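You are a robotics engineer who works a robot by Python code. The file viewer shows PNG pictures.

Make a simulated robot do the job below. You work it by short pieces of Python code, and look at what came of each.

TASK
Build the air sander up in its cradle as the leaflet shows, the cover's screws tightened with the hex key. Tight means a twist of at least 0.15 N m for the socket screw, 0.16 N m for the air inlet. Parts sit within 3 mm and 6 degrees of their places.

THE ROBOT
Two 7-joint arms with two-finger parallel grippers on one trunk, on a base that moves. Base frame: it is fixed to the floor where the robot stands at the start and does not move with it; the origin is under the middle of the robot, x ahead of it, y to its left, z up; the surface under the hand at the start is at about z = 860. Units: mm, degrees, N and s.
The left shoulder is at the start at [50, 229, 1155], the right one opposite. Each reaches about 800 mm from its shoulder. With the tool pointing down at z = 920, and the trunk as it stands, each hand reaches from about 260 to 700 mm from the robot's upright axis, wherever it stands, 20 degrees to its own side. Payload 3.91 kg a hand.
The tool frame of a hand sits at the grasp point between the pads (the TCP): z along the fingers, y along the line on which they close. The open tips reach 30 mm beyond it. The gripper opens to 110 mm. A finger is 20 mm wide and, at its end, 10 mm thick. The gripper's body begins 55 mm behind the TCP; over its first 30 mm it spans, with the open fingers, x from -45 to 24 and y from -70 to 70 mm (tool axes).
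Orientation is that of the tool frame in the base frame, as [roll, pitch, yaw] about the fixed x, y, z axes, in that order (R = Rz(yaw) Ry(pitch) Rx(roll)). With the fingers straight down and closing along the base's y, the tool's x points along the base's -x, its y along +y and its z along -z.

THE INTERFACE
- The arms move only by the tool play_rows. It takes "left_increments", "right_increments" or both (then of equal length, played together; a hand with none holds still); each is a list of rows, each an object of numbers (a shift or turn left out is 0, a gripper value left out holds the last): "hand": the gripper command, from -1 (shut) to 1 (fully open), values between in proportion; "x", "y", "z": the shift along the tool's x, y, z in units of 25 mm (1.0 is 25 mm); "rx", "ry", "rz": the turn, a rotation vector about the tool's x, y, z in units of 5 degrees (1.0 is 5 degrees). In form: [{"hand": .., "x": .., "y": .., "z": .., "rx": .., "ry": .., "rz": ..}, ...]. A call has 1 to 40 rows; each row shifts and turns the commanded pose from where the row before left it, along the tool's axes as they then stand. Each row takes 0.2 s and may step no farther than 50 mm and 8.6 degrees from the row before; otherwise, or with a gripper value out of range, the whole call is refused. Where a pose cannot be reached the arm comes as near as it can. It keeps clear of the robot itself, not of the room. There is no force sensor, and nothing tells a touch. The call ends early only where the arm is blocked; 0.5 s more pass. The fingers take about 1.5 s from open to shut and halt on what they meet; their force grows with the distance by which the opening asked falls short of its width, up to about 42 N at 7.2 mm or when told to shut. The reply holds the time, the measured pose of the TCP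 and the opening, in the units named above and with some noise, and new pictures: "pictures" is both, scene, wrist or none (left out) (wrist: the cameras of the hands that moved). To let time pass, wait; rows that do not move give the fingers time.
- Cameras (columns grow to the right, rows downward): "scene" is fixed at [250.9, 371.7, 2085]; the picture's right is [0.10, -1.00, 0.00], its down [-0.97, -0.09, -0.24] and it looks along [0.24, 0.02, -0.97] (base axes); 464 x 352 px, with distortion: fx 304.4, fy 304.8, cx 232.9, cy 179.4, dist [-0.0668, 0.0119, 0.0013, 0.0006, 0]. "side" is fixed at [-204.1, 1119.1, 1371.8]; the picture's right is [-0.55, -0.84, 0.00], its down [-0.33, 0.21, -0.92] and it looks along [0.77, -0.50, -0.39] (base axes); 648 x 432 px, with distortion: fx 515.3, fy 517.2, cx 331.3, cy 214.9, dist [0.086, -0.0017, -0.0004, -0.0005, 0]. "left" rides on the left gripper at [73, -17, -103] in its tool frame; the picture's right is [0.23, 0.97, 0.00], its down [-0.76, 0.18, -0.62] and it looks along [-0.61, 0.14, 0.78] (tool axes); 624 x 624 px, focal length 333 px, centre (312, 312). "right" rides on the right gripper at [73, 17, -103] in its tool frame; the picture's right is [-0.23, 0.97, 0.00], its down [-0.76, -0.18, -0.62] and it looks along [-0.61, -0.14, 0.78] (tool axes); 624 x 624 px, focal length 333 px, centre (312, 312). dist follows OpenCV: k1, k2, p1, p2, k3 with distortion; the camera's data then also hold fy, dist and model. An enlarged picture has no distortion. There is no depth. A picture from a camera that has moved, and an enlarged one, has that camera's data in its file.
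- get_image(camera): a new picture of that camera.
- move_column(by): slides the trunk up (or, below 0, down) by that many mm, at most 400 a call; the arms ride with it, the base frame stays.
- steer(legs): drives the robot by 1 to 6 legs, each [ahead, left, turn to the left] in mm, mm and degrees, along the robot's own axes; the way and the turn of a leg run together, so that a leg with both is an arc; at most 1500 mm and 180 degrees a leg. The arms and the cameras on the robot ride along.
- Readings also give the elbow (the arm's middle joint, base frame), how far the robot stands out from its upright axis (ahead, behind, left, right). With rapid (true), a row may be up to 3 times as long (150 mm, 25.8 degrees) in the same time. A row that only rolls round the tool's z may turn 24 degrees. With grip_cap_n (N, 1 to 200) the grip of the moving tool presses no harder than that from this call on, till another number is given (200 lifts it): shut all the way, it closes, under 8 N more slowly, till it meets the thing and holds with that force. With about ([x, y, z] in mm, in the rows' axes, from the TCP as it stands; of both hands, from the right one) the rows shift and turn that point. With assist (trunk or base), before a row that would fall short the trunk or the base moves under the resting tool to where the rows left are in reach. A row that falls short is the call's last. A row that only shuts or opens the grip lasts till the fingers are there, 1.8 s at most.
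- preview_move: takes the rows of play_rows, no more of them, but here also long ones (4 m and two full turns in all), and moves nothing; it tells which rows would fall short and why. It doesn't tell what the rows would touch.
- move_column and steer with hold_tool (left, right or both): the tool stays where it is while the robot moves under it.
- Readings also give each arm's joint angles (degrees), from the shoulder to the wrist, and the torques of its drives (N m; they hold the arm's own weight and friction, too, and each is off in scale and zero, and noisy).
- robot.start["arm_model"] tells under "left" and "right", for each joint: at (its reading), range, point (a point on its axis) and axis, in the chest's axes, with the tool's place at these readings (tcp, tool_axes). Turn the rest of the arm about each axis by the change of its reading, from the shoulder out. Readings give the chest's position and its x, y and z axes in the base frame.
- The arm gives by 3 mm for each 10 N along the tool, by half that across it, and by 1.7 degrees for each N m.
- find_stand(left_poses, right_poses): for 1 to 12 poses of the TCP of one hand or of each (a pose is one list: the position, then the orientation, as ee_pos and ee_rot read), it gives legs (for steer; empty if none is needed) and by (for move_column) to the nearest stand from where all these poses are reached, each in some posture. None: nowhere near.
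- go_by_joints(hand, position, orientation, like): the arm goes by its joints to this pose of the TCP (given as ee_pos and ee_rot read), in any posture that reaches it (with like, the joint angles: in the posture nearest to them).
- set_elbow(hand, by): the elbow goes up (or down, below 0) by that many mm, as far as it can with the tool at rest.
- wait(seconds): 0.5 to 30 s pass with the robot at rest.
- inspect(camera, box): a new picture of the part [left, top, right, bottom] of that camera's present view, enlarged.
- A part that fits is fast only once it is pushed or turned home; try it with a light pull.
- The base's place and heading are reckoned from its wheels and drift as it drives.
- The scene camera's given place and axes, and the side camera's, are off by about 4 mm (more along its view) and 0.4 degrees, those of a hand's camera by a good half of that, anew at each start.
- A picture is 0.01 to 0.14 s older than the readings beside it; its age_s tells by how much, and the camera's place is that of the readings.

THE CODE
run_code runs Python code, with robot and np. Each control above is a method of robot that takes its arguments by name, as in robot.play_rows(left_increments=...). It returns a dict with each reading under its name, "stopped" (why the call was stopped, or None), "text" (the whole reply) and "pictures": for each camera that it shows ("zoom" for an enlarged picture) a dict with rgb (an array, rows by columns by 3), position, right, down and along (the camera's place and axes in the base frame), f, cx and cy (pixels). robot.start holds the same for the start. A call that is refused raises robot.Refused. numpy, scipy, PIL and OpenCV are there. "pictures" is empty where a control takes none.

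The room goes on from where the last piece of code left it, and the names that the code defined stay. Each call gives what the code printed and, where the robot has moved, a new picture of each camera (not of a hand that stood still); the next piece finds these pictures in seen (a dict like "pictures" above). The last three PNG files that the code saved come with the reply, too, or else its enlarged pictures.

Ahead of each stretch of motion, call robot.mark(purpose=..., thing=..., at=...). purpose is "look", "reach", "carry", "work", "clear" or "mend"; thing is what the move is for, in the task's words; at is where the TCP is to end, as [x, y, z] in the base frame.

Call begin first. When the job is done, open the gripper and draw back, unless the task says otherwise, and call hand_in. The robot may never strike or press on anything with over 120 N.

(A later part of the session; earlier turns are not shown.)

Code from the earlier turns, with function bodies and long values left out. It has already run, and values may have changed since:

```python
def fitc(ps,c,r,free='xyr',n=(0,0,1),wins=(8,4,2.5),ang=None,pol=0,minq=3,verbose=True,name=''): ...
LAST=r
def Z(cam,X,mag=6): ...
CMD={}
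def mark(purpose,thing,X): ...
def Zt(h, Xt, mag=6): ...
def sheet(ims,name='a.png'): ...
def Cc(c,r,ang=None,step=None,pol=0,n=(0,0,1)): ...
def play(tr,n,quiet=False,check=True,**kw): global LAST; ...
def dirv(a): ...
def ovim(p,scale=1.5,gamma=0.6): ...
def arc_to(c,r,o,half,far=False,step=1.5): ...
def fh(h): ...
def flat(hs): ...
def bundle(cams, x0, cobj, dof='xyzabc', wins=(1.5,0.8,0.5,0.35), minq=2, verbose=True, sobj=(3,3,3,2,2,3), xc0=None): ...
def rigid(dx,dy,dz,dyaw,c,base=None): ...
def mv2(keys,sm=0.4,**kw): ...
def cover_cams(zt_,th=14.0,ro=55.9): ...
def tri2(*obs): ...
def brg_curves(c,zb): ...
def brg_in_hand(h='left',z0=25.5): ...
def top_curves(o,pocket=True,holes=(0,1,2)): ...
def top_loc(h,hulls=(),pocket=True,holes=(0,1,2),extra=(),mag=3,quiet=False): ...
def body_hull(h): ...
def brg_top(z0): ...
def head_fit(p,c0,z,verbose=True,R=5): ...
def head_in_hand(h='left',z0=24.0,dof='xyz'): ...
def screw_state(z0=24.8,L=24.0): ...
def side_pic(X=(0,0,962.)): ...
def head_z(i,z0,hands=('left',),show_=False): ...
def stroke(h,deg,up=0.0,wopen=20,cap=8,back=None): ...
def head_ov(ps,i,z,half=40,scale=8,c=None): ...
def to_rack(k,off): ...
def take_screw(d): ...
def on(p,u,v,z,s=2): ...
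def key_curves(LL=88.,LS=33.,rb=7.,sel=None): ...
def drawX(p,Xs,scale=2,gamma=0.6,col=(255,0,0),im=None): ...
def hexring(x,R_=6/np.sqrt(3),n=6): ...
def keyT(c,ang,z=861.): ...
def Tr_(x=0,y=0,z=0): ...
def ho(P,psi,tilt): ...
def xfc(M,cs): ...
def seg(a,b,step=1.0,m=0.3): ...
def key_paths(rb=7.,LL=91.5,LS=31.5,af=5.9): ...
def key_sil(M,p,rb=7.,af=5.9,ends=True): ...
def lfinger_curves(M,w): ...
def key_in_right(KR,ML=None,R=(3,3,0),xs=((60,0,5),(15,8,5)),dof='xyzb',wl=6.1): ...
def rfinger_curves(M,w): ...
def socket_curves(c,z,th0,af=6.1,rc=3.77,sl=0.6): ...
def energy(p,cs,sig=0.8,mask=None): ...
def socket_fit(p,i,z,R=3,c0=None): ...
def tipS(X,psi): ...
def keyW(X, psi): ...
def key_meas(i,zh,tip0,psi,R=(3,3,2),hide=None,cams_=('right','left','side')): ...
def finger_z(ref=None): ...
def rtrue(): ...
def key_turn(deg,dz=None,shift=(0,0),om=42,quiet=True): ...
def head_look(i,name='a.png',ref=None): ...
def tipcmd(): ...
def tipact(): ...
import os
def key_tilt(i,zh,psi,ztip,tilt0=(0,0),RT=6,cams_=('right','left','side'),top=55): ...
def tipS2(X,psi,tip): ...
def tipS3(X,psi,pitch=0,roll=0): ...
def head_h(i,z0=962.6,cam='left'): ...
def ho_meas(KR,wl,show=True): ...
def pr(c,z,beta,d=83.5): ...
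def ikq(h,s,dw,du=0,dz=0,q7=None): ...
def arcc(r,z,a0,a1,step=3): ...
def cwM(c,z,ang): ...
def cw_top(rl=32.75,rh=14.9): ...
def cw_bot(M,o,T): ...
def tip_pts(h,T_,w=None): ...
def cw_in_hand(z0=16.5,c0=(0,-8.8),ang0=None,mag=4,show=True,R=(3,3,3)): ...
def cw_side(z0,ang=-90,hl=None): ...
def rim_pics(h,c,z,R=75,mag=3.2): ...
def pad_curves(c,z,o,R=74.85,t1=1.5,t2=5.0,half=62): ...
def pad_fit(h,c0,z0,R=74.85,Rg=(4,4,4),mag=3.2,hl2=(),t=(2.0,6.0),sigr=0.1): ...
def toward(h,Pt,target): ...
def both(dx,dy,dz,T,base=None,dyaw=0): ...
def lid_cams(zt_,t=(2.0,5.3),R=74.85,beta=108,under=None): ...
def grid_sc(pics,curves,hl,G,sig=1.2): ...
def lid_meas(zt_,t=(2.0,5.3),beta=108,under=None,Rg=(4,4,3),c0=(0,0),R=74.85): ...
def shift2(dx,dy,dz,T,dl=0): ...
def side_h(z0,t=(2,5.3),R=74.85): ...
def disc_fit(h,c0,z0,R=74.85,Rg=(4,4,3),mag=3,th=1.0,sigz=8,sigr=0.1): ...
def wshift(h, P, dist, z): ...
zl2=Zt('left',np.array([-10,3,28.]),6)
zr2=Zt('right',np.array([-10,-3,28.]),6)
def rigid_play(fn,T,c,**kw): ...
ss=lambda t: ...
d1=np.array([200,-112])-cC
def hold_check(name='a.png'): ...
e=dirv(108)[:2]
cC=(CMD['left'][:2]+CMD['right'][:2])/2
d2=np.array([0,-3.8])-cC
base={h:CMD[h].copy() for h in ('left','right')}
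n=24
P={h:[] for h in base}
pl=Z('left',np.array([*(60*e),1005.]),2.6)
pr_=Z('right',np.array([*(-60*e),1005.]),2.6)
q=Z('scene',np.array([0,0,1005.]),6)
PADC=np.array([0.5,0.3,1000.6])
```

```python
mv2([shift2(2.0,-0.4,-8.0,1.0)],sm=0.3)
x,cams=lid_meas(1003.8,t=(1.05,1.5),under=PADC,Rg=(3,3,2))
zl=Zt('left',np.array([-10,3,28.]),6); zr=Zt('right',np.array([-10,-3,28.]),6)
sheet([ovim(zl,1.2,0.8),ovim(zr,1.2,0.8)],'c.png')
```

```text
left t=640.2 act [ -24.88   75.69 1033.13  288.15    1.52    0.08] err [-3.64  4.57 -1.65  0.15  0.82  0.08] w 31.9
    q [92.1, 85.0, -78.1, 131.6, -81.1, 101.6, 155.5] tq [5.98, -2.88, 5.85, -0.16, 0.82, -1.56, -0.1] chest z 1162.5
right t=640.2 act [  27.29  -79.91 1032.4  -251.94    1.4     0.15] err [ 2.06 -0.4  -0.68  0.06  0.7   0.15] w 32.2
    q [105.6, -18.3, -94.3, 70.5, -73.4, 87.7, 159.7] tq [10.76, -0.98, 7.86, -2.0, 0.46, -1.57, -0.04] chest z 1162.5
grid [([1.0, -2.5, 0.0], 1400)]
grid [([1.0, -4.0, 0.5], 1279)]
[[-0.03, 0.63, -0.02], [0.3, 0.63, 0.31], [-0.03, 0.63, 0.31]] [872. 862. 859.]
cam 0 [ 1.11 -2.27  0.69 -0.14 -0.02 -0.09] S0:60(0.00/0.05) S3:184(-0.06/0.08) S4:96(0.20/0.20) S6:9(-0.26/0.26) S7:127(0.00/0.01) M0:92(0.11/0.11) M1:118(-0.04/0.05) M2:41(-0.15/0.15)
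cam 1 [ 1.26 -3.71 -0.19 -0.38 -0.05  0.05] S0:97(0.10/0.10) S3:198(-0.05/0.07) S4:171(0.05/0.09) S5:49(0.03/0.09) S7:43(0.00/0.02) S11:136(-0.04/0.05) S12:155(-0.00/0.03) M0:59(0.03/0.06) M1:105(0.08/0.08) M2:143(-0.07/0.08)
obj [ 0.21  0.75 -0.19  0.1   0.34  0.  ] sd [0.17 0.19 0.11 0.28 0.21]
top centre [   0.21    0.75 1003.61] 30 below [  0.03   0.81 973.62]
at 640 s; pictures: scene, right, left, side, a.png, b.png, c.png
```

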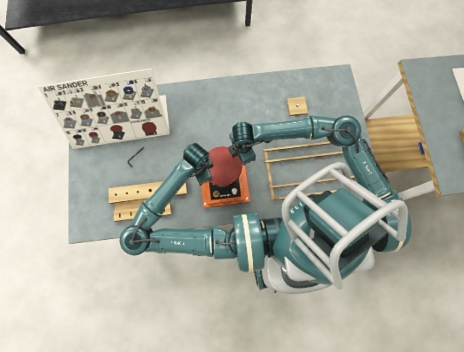

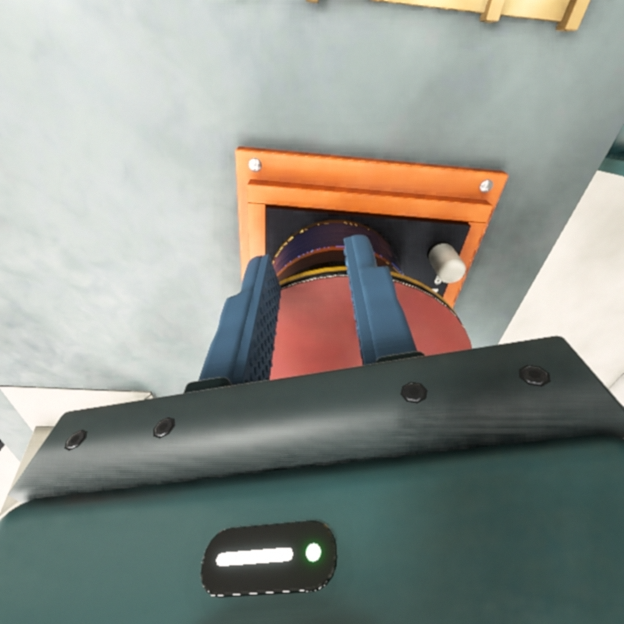

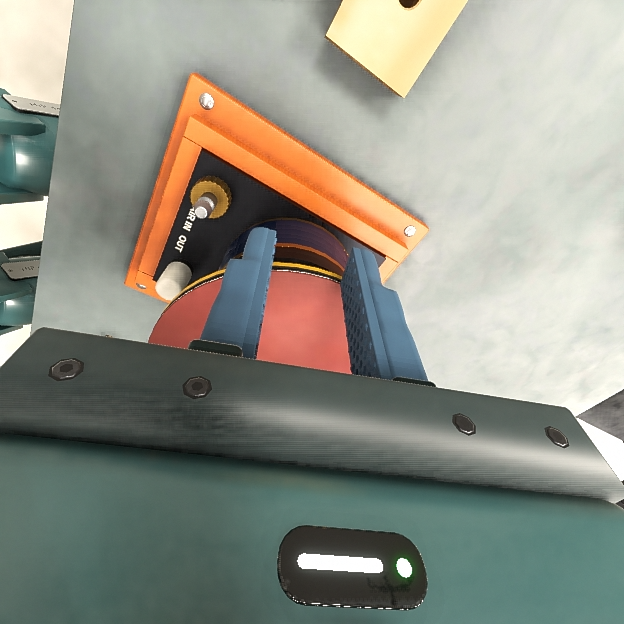

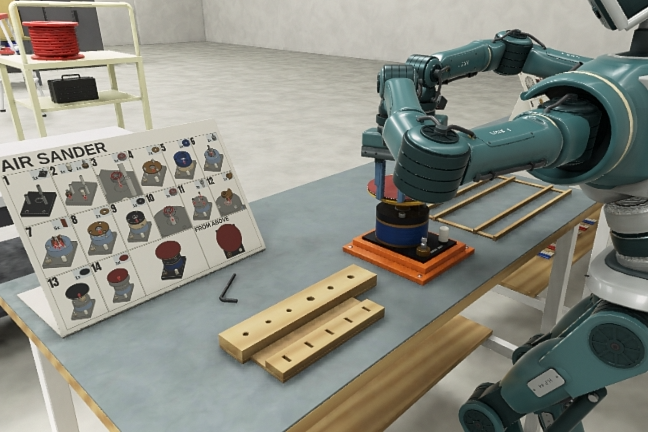

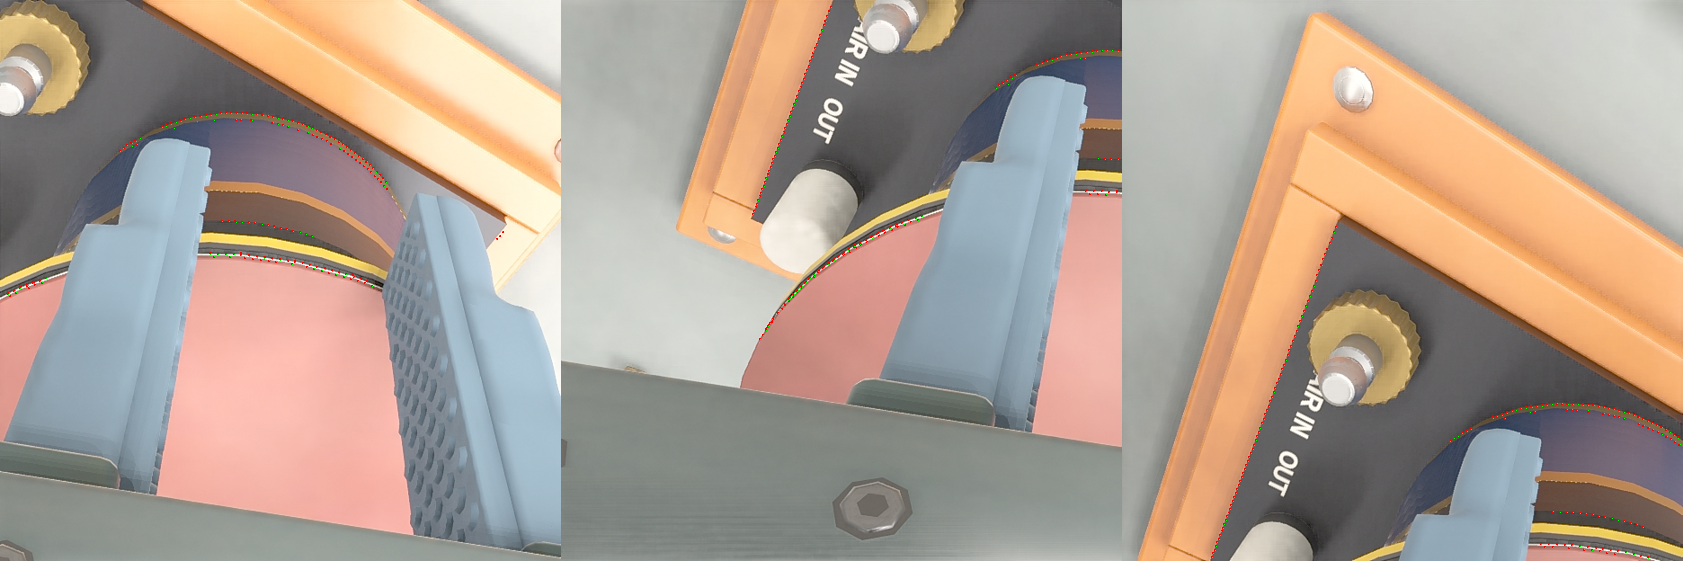

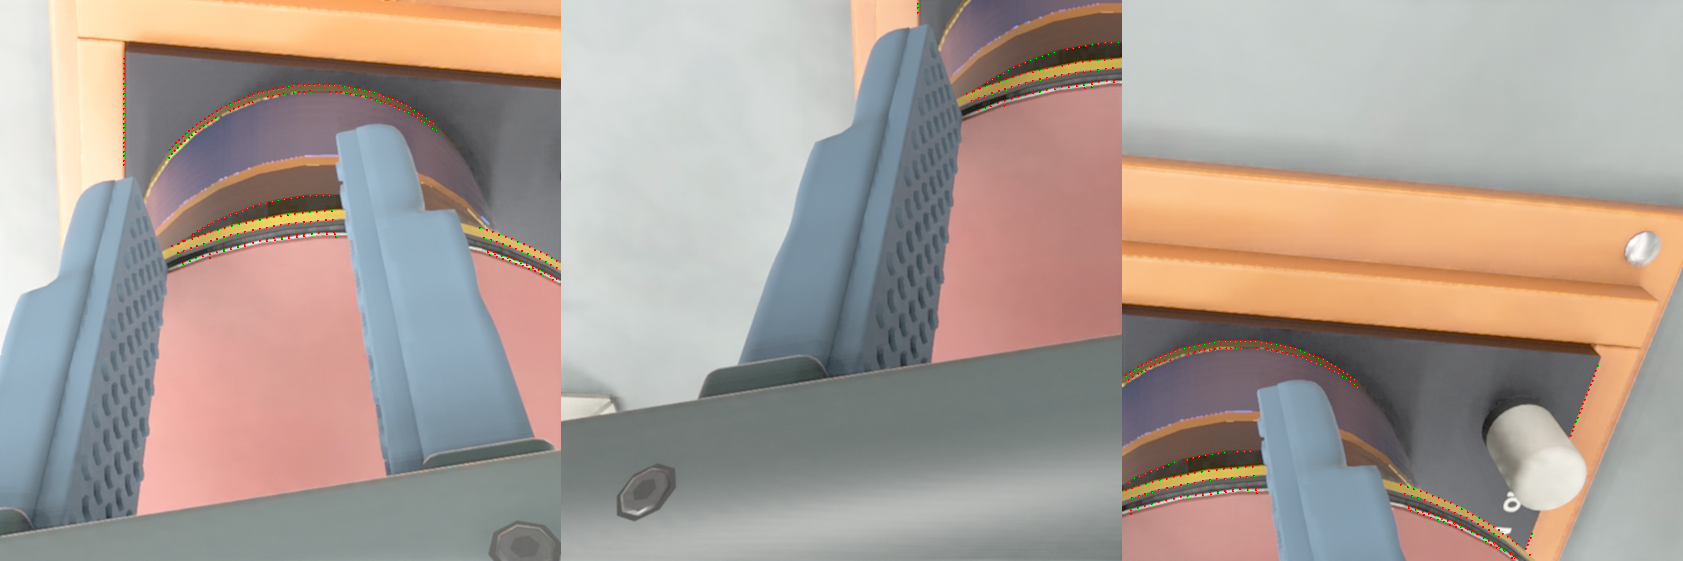

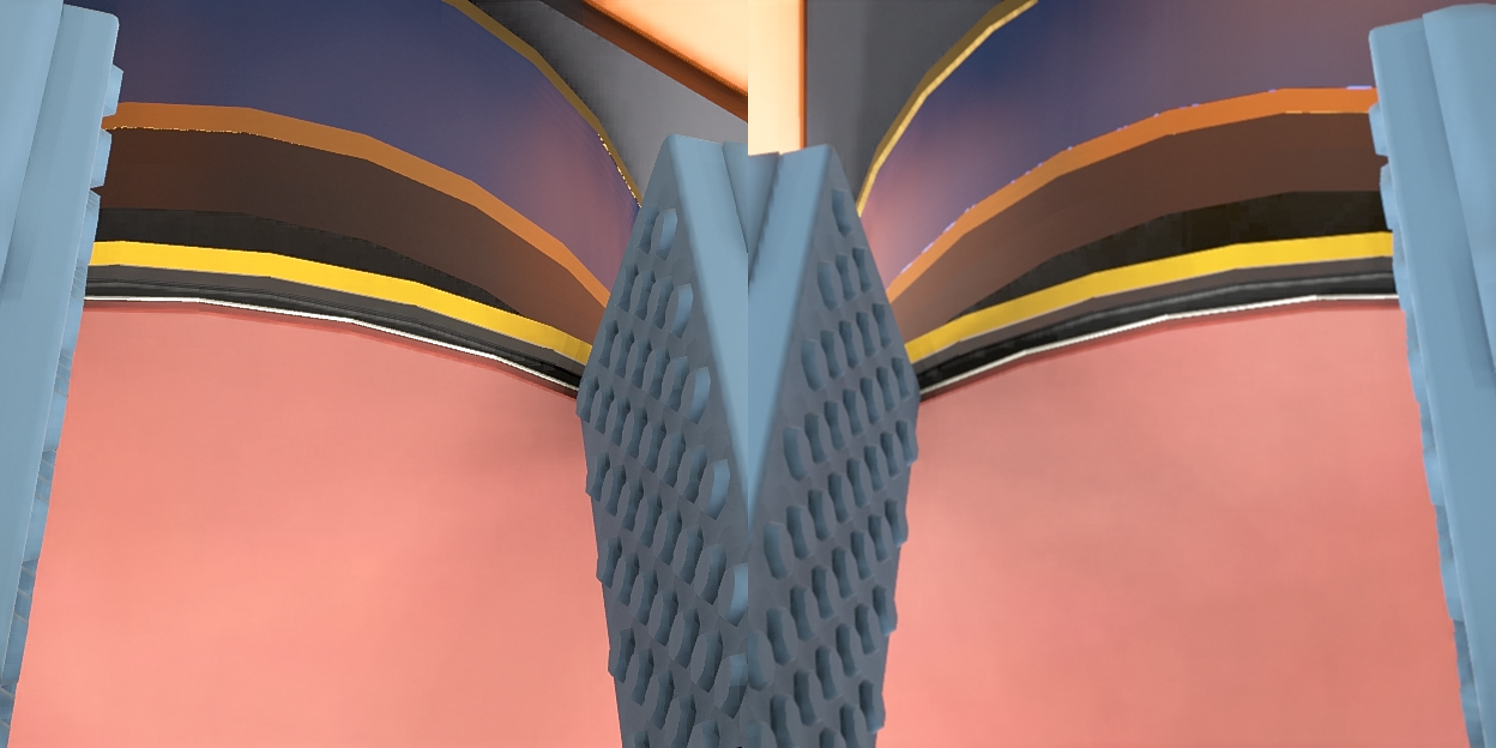

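```python
mv2([shift2(0.3,-0.4,-3.0,0.7)],sm=0.2)
x,cams=lid_meas(1002.1,t=(1.05,1.5),under=PADC,Rg=(2,2,1.5))
zl=Zt('left',np.array([-10,3,28.]),6); zr=Zt('right',np.array([-10,-3,28.]),6)
sheet([ovim(zl,1.2,0.8),ovim(zr,1.2,0.8)],'c.png'); os.remove('a.png'); os.remove('b.png')
```

```text
left t=641.5 act [ -24.39   74.02 1030.96  288.2     1.49    0.06] err [-3.46  3.3  -0.82  0.2   0.79  0.06] w 32.2
    q [91.8, 84.9, -78.2, 131.8, -81.4, 101.3, 155.9] tq [4.97, -3.87, 5.01, -0.04, 0.93, -1.94, -0.1] chest z 1162.5
right t=641.5 act [  28.26  -82.9  1030.25 -251.85    1.4     0.  ] err [ 2.73 -2.98  0.17  0.15  0.7   0.  ] w 32.3
    q [105.4, -18.2, -94.6, 70.7, -73.5, 87.5, 159.6] tq [10.23, -0.93, 8.34, -2.09, 0.42, -1.7, 0.08] chest z 1162.5
grid [([1.0, -3.0, -0.5], 1255)]
grid [([1.5, -5.0, -1.0], 1051)]
[[0.97, -0.68, 0.15], [0.97, -1.01, -0.18], [0.64, -1.01, 0.15]] [834. 831. 831.]
cam 0 [ 1.14 -2.94 -0.5  -0.03 -0.13 -0.15] S3:100(-0.20/0.20) S4:176(0.04/0.05) S6:12(0.07/0.07) S7:127(-0.00/0.01) M0:64(-0.01/0.08) M1:102(0.11/0.12) M2:111(-0.03/0.06)
cam 1 [ 1.75 -5.4  -0.17 -0.3  -0.13  0.06] S0:102(0.08/0.08) S3:197(-0.05/0.09) S4:158(0.07/0.12) S5:42(-0.00/0.01) S7:42(-0.00/0.02) S11:73(-0.03/0.05) S12:160(-0.02/0.05) M0:129(0.02/0.04) M1:156(0.02/0.04) M2:114(-0.13/0.14)
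obj [ 0.88 -0.6   0.21  0.15 -0.06  0.  ] sd [0.17 0.19 0.27 0.25 0.2 ]
top centre [   0.88   -0.6  1002.31] 30 below [  0.91  -0.52 972.31]
at 642 s; pictures: scene, side, c.png
```

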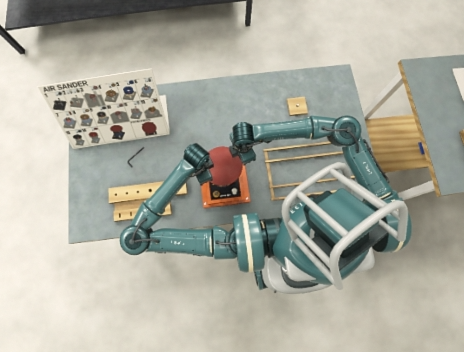

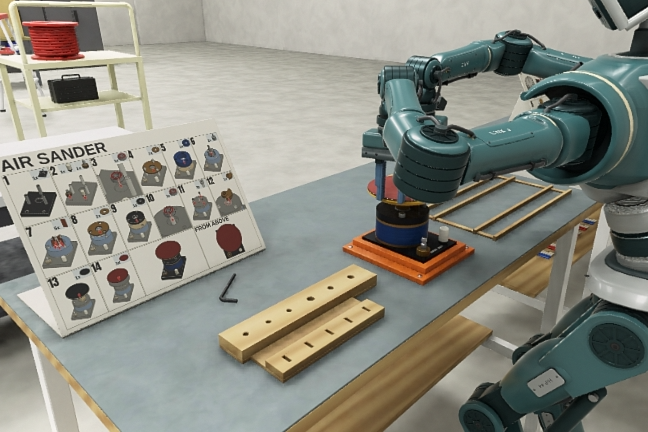

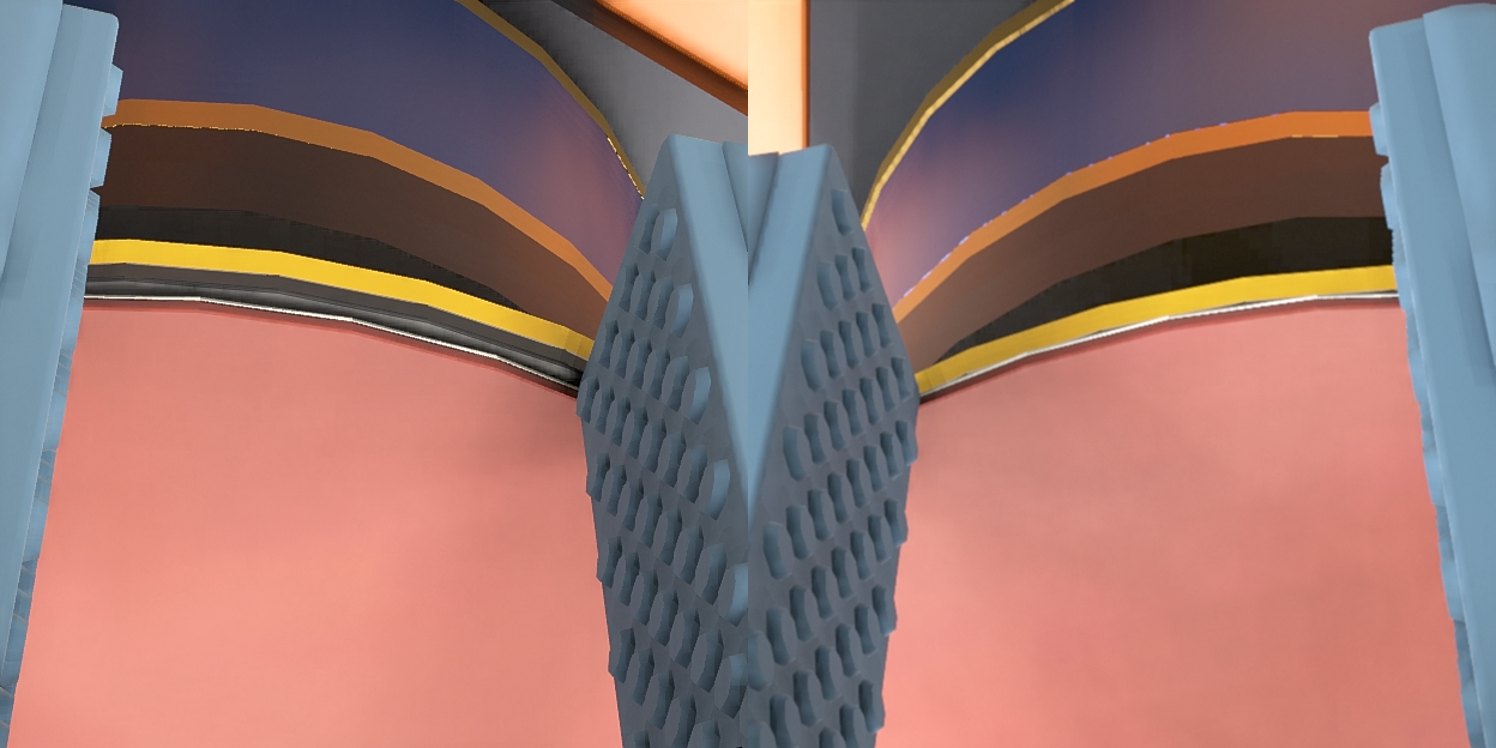

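```python
mv2([shift2(-0.45,1.4,0,0.5),shift2(-0.45,1.4,-2.0,0.5)],sm=0.2)
x,cams=lid_meas(1002.1,t=(1.05,1.5),under=PADC,Rg=(2,2,1.5))
zl=Zt('left',np.array([-10,3,28.]),6); zr=Zt('right',np.array([-10,-3,28.]),6)
sheet([ovim(zl,1.2,0.8),ovim(zr,1.2,0.8)],'c.png'); os.remove('a.png'); os.remove('b.png')
```

```text
left t=642.9 act [ -26.25   75.47 1031.29  287.98    1.24    0.14] err [-4.86  3.36  1.51 -0.02  0.54  0.14] w 31.7
    q [91.6, 85.2, -78.2, 131.8, -81.5, 101.0, 155.4] tq [3.44, -2.3, 3.59, 0.28, 0.91, -1.7, -0.15] chest z 1161.8
right t=642.9 act [  28.82  -81.27 1032.12 -252.07    1.45   -0.11] err [ 3.74 -2.75  4.05 -0.07  0.75 -0.11] w 32.2
    q [105.4, -18.3, -94.6, 70.7, -73.6, 87.5, 159.9] tq [9.82, -2.41, 7.62, -1.21, 0.71, -1.98, -0.01] chest z 1161.8
grid [([-0.5, -2.5, -0.5], 1261)]
grid [([3.5, -4.5, 2.0], 1071)]
[[-0.68, 1.63, -1.5], [-0.02, 0.64, 0.81], [-0.68, 1.63, -1.17]] [864. 857. 857.]
cam 0 [-0.43 -2.31  0.6  -0.16  0.08 -0.25] S0:60(0.01/0.05) S3:184(-0.09/0.10) S4:120(0.21/0.21) S6:12(-0.03/0.03) S7:126(0.01/0.02) M0:129(0.00/0.04) M1:7(-0.09/0.09) M2:4(-0.07/0.07)
cam 1 [ 3.29 -4.6   2.22  0.2  -0.12  0.02] S0:12(-0.22/0.22) S3:195(-0.03/0.07) S4:172(0.04/0.10) S5:47(-0.00/0.08) S7:43(-0.00/0.04) S11:117(0.01/0.05) S12:25(0.07/0.11) M0:141(0.05/0.07) M1:101(0.00/0.07) M2:100(-0.06/0.07)
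obj [-0.24  1.75 -1.59 -0.12 -0.73  0.  ] sd [0.15 0.17 0.11 0.26 0.2 ]
top centre [  -0.24    1.75 1000.51] 30 below [  0.14   1.68 970.51]
at 643 s; pictures: scene, side, c.png
```

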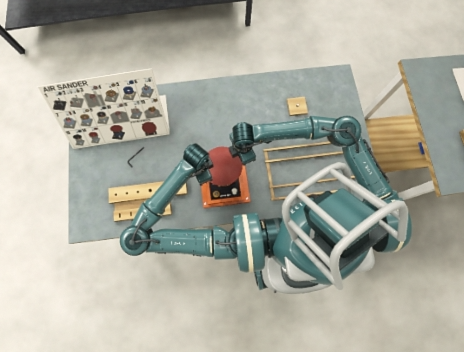

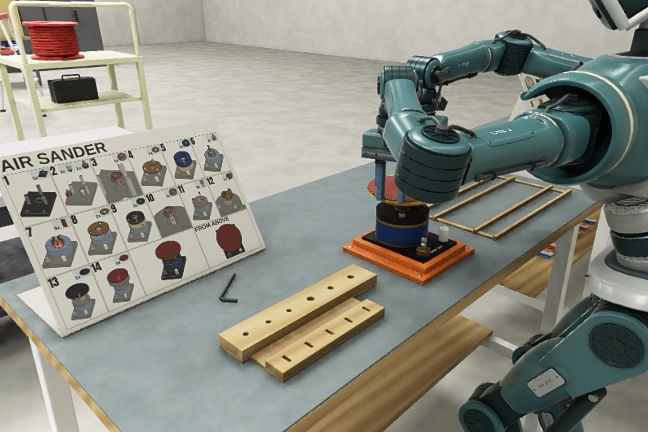

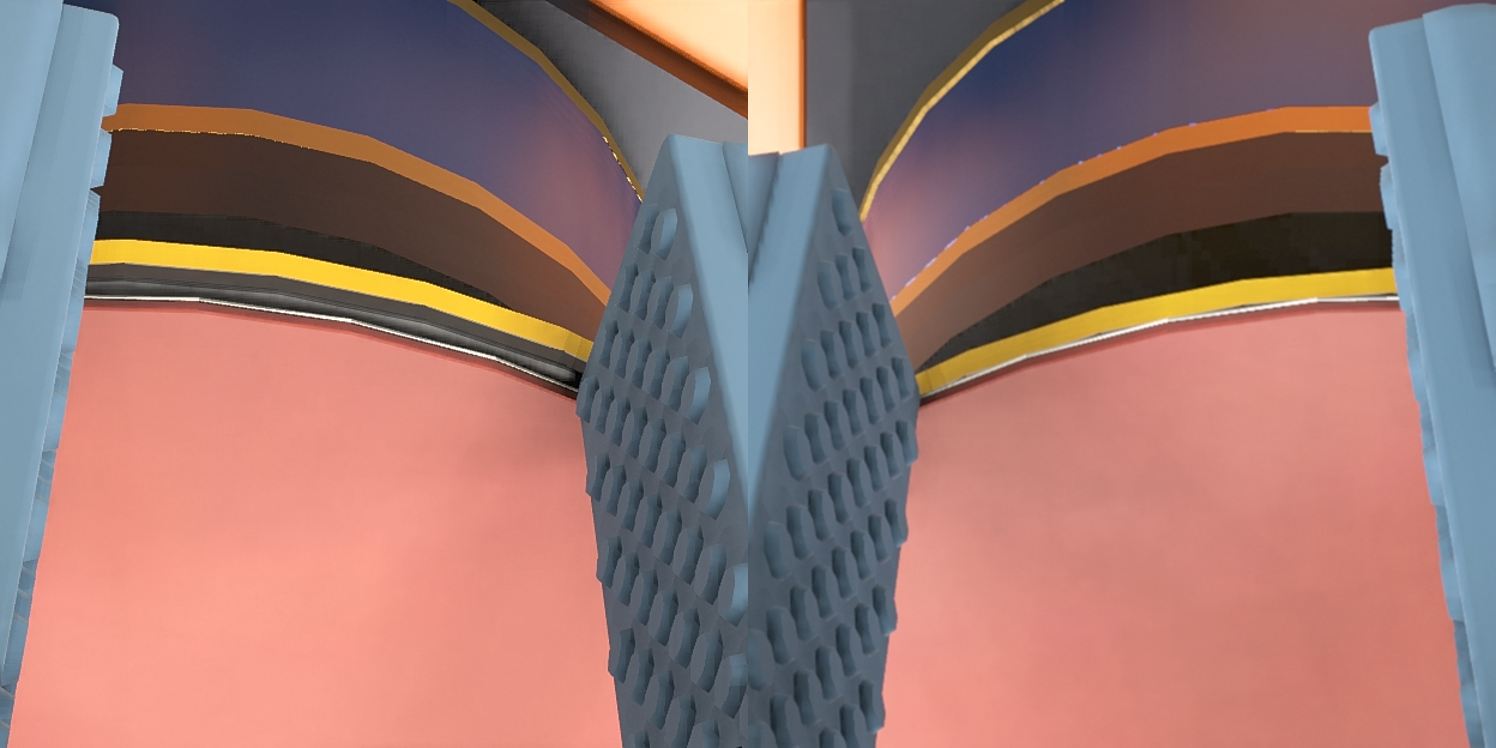

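```python
mark('mend','sanding disc',[0,0,1031])
mv2([shift2(0,0,4.2,0.8)],sm=0.2)
zl=Zt('left',np.array([-10,3,28.]),6); zr=Zt('right',np.array([-10,-3,28.]),6)
sheet([ovim(zl,1.2,0.8),ovim(zr,1.2,0.8)],'c.png')
```

```text
left t=644.2 act [ -25.18   76.91 1031.44  288.09    1.62   -0.13] err [-3.79  4.79 -2.54  0.09  0.92 -0.13] w 32.2
    q [91.7, 85.1, -78.0, 131.7, -81.3, 101.4, 155.4] tq [6.42, -3.04, 5.92, 0.02, 0.91, -1.61, -0.09] chest z 1163.2
right t=644.2 act [  27.99  -79.46 1034.56 -252.16    1.46    0.05] err [ 2.9  -0.95  2.29 -0.16  0.76  0.05] w 32.2
    q [105.6, -18.5, -94.5, 70.4, -73.4, 87.7, 159.7] tq [10.59, -0.09, 8.56, -2.07, 0.52, -1.67, -0.04] chest z 1163.2
at 644 s; pictures: scene, side, c.png
```

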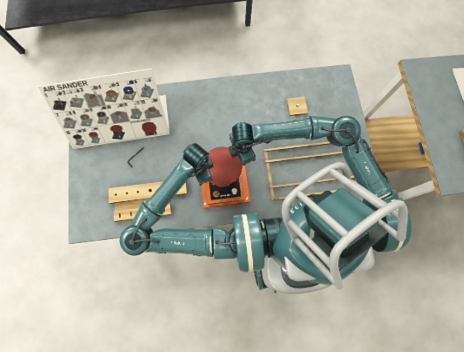

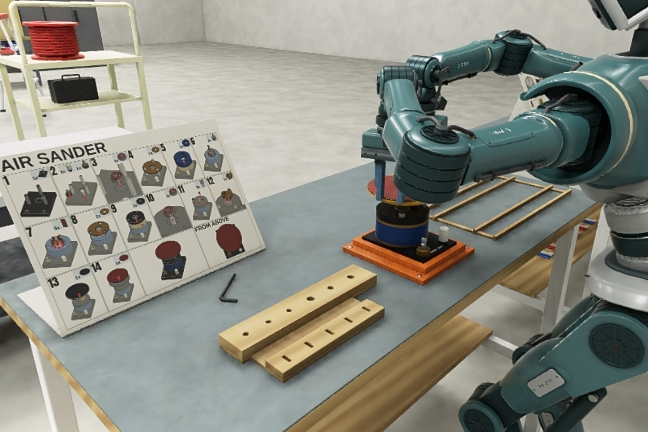

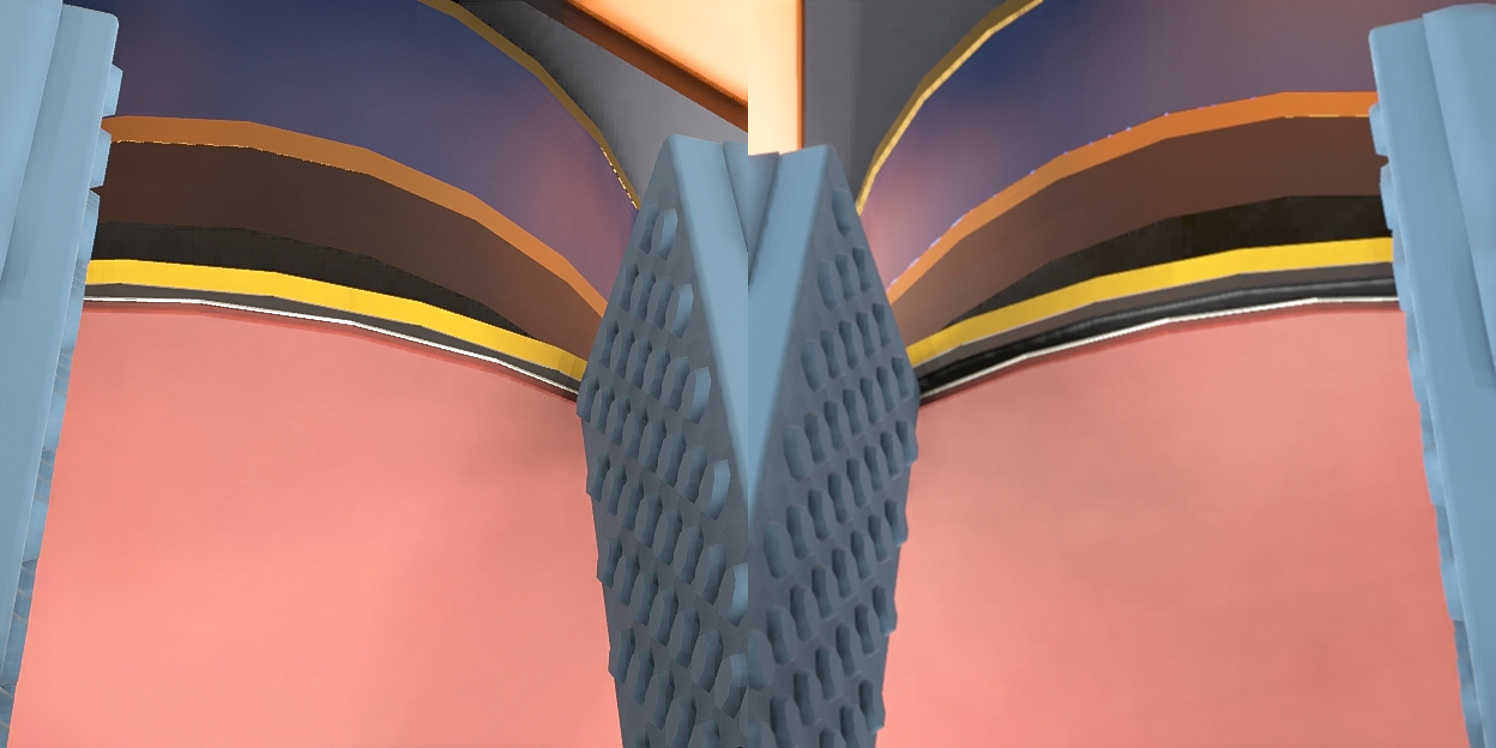

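```python
mark('carry','sanding disc',[0,0,1031])
mv2([shift2(0.05,-0.15,-2.8,0.7,dl=-0.3)],sm=0.2)
zl=Zt('left',np.array([-10,3,28.]),6); zr=Zt('right',np.array([-10,-3,28.]),6)
q=Z('scene',np.array([0,0,1002.]),6); q['ov']=[]; cq,rq,_=fitc([q],np.array([0,0,1002.1]),74.85,free='xy',wins=(6,3,2),ang=np.r_[np.arange(-10,45,1.),np.arange(228,262,1.)])
sheet([ovim(zl,1.2,0.8),ovim(zr,1.2,0.8)],'c.png')
```

```text
left t=645.4 act [ -26.6    75.6  1029.68  288.16    1.36   -0.07] err [-5.26  3.64 -1.8   0.16  0.66 -0.07] w 32.2
    q [91.5, 85.2, -78.1, 131.7, -81.4, 101.2, 155.4] tq [5.28, -2.29, 4.94, -0.47, 0.59, -1.65, -0.12] chest z 1163.3
right t=645.4 act [  26.59  -80.51 1029.96 -251.92    1.3     0.04] err [ 1.46 -1.84  0.78  0.08  0.6   0.04] w 32.2
    q [105.4, -18.3, -94.6, 70.7, -73.6, 87.4, 159.9] tq [10.16, -0.67, 7.64, -1.12, 0.61, -1.48, 0.09] chest z 1163.3
 c [  -0.37    0.96 1002.1 ] dia 149.70 n 86 med 0.11 in 0.99
at 645 s; pictures: scene, side, c.png
```

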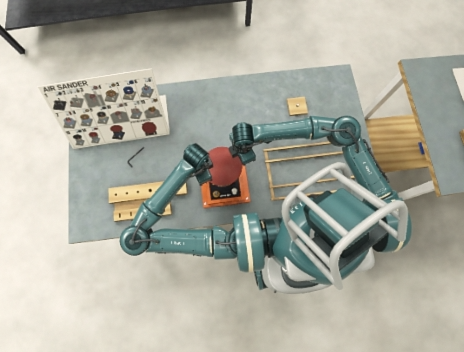

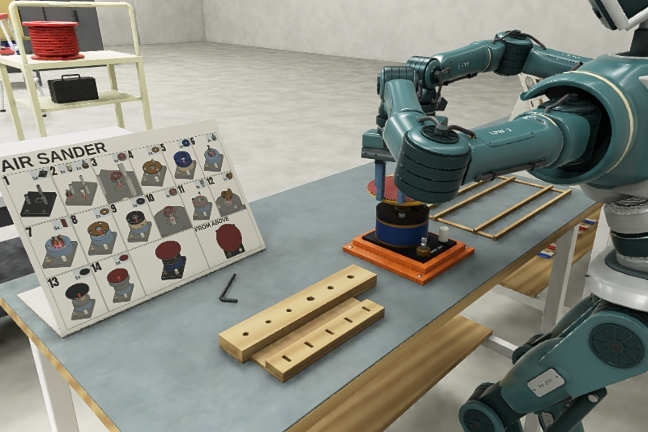

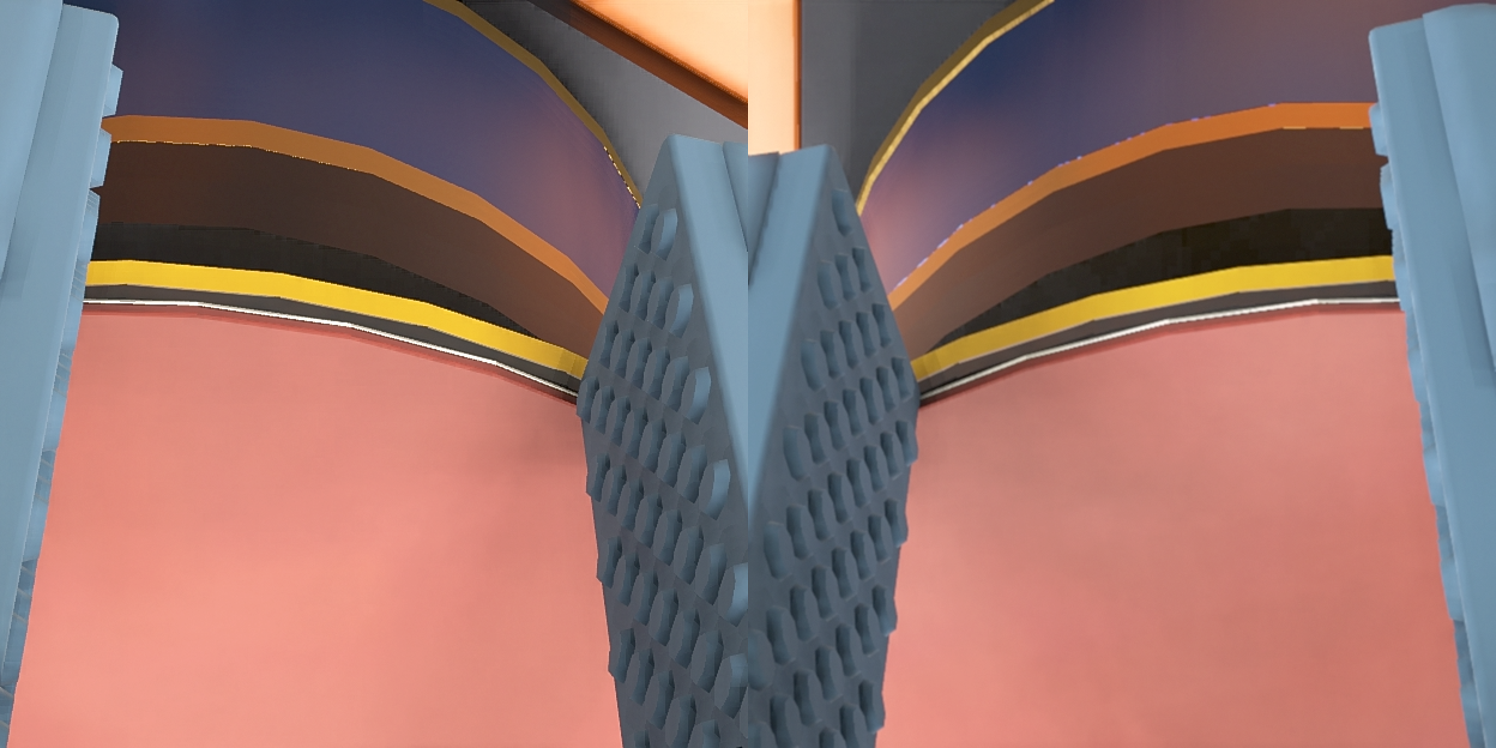

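```python
e=dirv(108)[:2]
aO=CMD['left']+[*(12*e),0.5,0,0,0]; bO=CMD['right']+[*(-12*e),0.5,0,0,0]
mark('clear','sanding disc',aO)
mv2([(aO,bO,1.0)],sm=0.3,quiet=True)
sPr=np.array([3.4,-5.2,1046,275,0,0.]); bW=np.array([60,-330,1080,-225,0,0.])
mark('reach','sanding disc',[0,0,1032])
mv2([(aO+[0,0,22,-2,0,0],bO+[5,-15,22,0,0,0],0.6),(np.array([-15,55,1053,282,0,0.]),np.array([50,-200,1070,-240,0,0.]),0.8,dict(wl=18,wr=50)),(sPr,bW,1.0,dict(wl=8,wr=70))],sm=0.4)
def top_side(z0,lines,R=74.85):
    p=side_pic((0,0,z0-12)); c=np.array([0,0,z0]); o=p['position']
    cs=[Cc((0,0,z0),R,ang=np.arange(10,240,1.))]+[arc_to((0,0,z0-tt),R,o,80,step=1) for tt in lines]
    hl=flat(fh('left')+fh('right'))
    cm=dict(pics=[p],static=cs[2:],moving=cs[:1],hs=hl,hm=hl,sig=(0.3,0.3,3,0.1,0.1,0.01),c=c)
    x,obs=bundle([cm],np.zeros(6),c,dof='xyz',wins=(0.7,0.5,0.35),xc0=[np.r_[0.5,0.5,0,0,0,0]],minq=1.2,sobj=(1,1,0.5,1,1,1))
    return p
p0=top_side(1002.1,(1.5,3.5,6.8))
DL,pl,_=disc_fit('left',(0.5,-1.5),1001.5,th=0.01,mag=2.2,Rg=(3,3,2))
sheet([ovim(pl[0],1,0.7),ovim(p0,1.6,0.7)],'a.png')
```

```text
left t=651.0 act [   0.33   -2.69 1045.1   274.92    0.03    0.12] err [-3.07  2.51 -0.9  -0.08  0.03  0.12] w 10.9
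    q [98.0, 68.3, -81.3, 129.6, -77.4, 100.5, 157.7] tq [7.59, -1.46, 5.38, -1.71, 0.01, 0.05, -0.09] chest z 1156.5
right t=651.0 act [  63.18 -329.22 1080.72 -224.96    0.22    0.03] err [3.18 0.78 0.72 0.04 0.22 0.03] w 69.8
    q [107.6, 28.0, -88.8, 106.2, -72.5, 94.7, 124.1] tq [11.76, -0.11, 6.66, -1.8, -0.04, 0.03, -0.02] chest z 1156.5
cam 0 [ 0.47  0.49 -0.05 -0.07  0.02  0.  ] S0:160(0.04/0.04) S1:152(-0.16/0.17) M0:190(0.02/0.03)
obj [-0.48  0.59  0.31  0.    0.    0.  ] sd [0.35 0.5  0.24]
grid [([-0.5, 0.5, 0.0], 1517)]
cam 0 [-0.2   0.39  0.43 -0.01  0.15 -0.  ] S0:516(-0.00/0.04) S1:153(0.00/0.04)
left [   0.3    -1.11 1001.93] in tool [ 1.55  0.01 43.17]
at 651 s; pictures: scene, right, left, side, a.png
```

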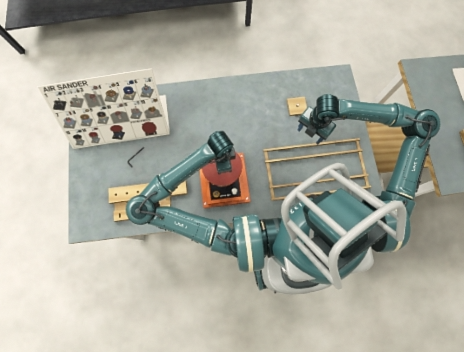

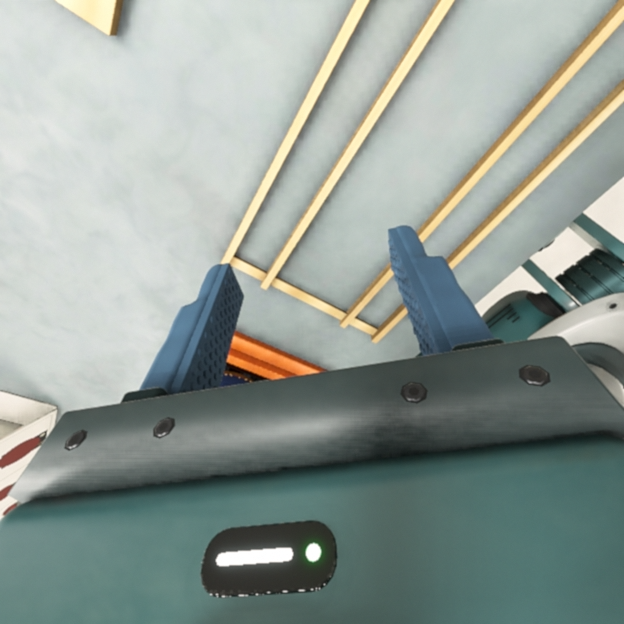

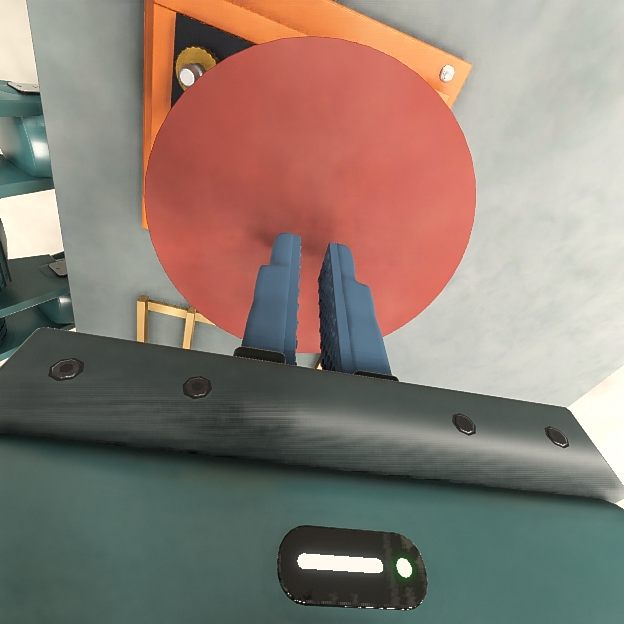

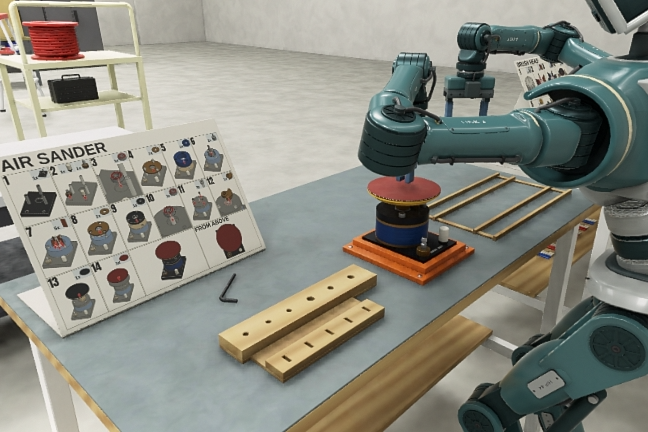

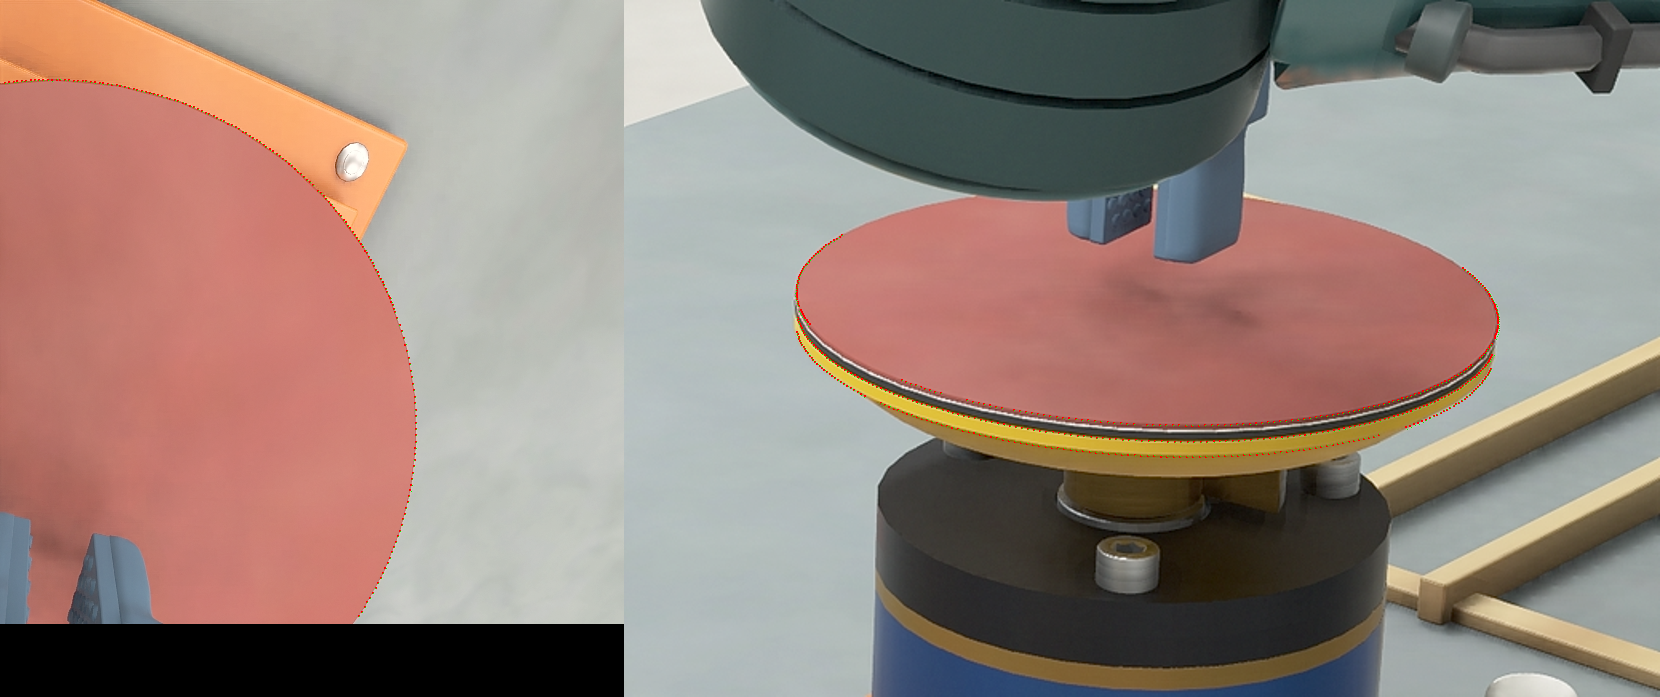

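```python
mark('work','sanding disc',[0,0,1031])
s1=toward('left',(1.55,0,43.2),(0,0,30))
mv2([(s1+[0,0,2.5,0,0,0],None,0.6),(s1-[0,0,10,0,0,0],None,1.1,dict(hold=0.5))],sm=0.3)
p1=top_side(1002.1,(1.5,3.5,6.8))
ovim(p1,2,0.7).save('a.png')
```

```text
left t=653.5 act [  -0.93   -2.75 1032.72  275.14    0.16    0.43] err [-4.19  0.9   9.92  0.14  0.16  0.43] w 10.2
    q [96.0, 69.1, -82.0, 130.3, -79.8, 98.9, 157.2] tq [0.6, -1.07, -1.17, -0.8, -0.47, -0.42, -0.1] chest z 1156.8
cam 0 [ 0.47  0.51 -0.05 -0.07  0.02  0.  ] S0:160(0.04/0.04) S1:152(-0.16/0.17) M0:194(0.01/0.02)
obj [-0.57  0.7   0.31  0.    0.    0.  ] sd [0.35 0.49 0.23]
at 654 s; pictures: scene, left, side, a.png
```

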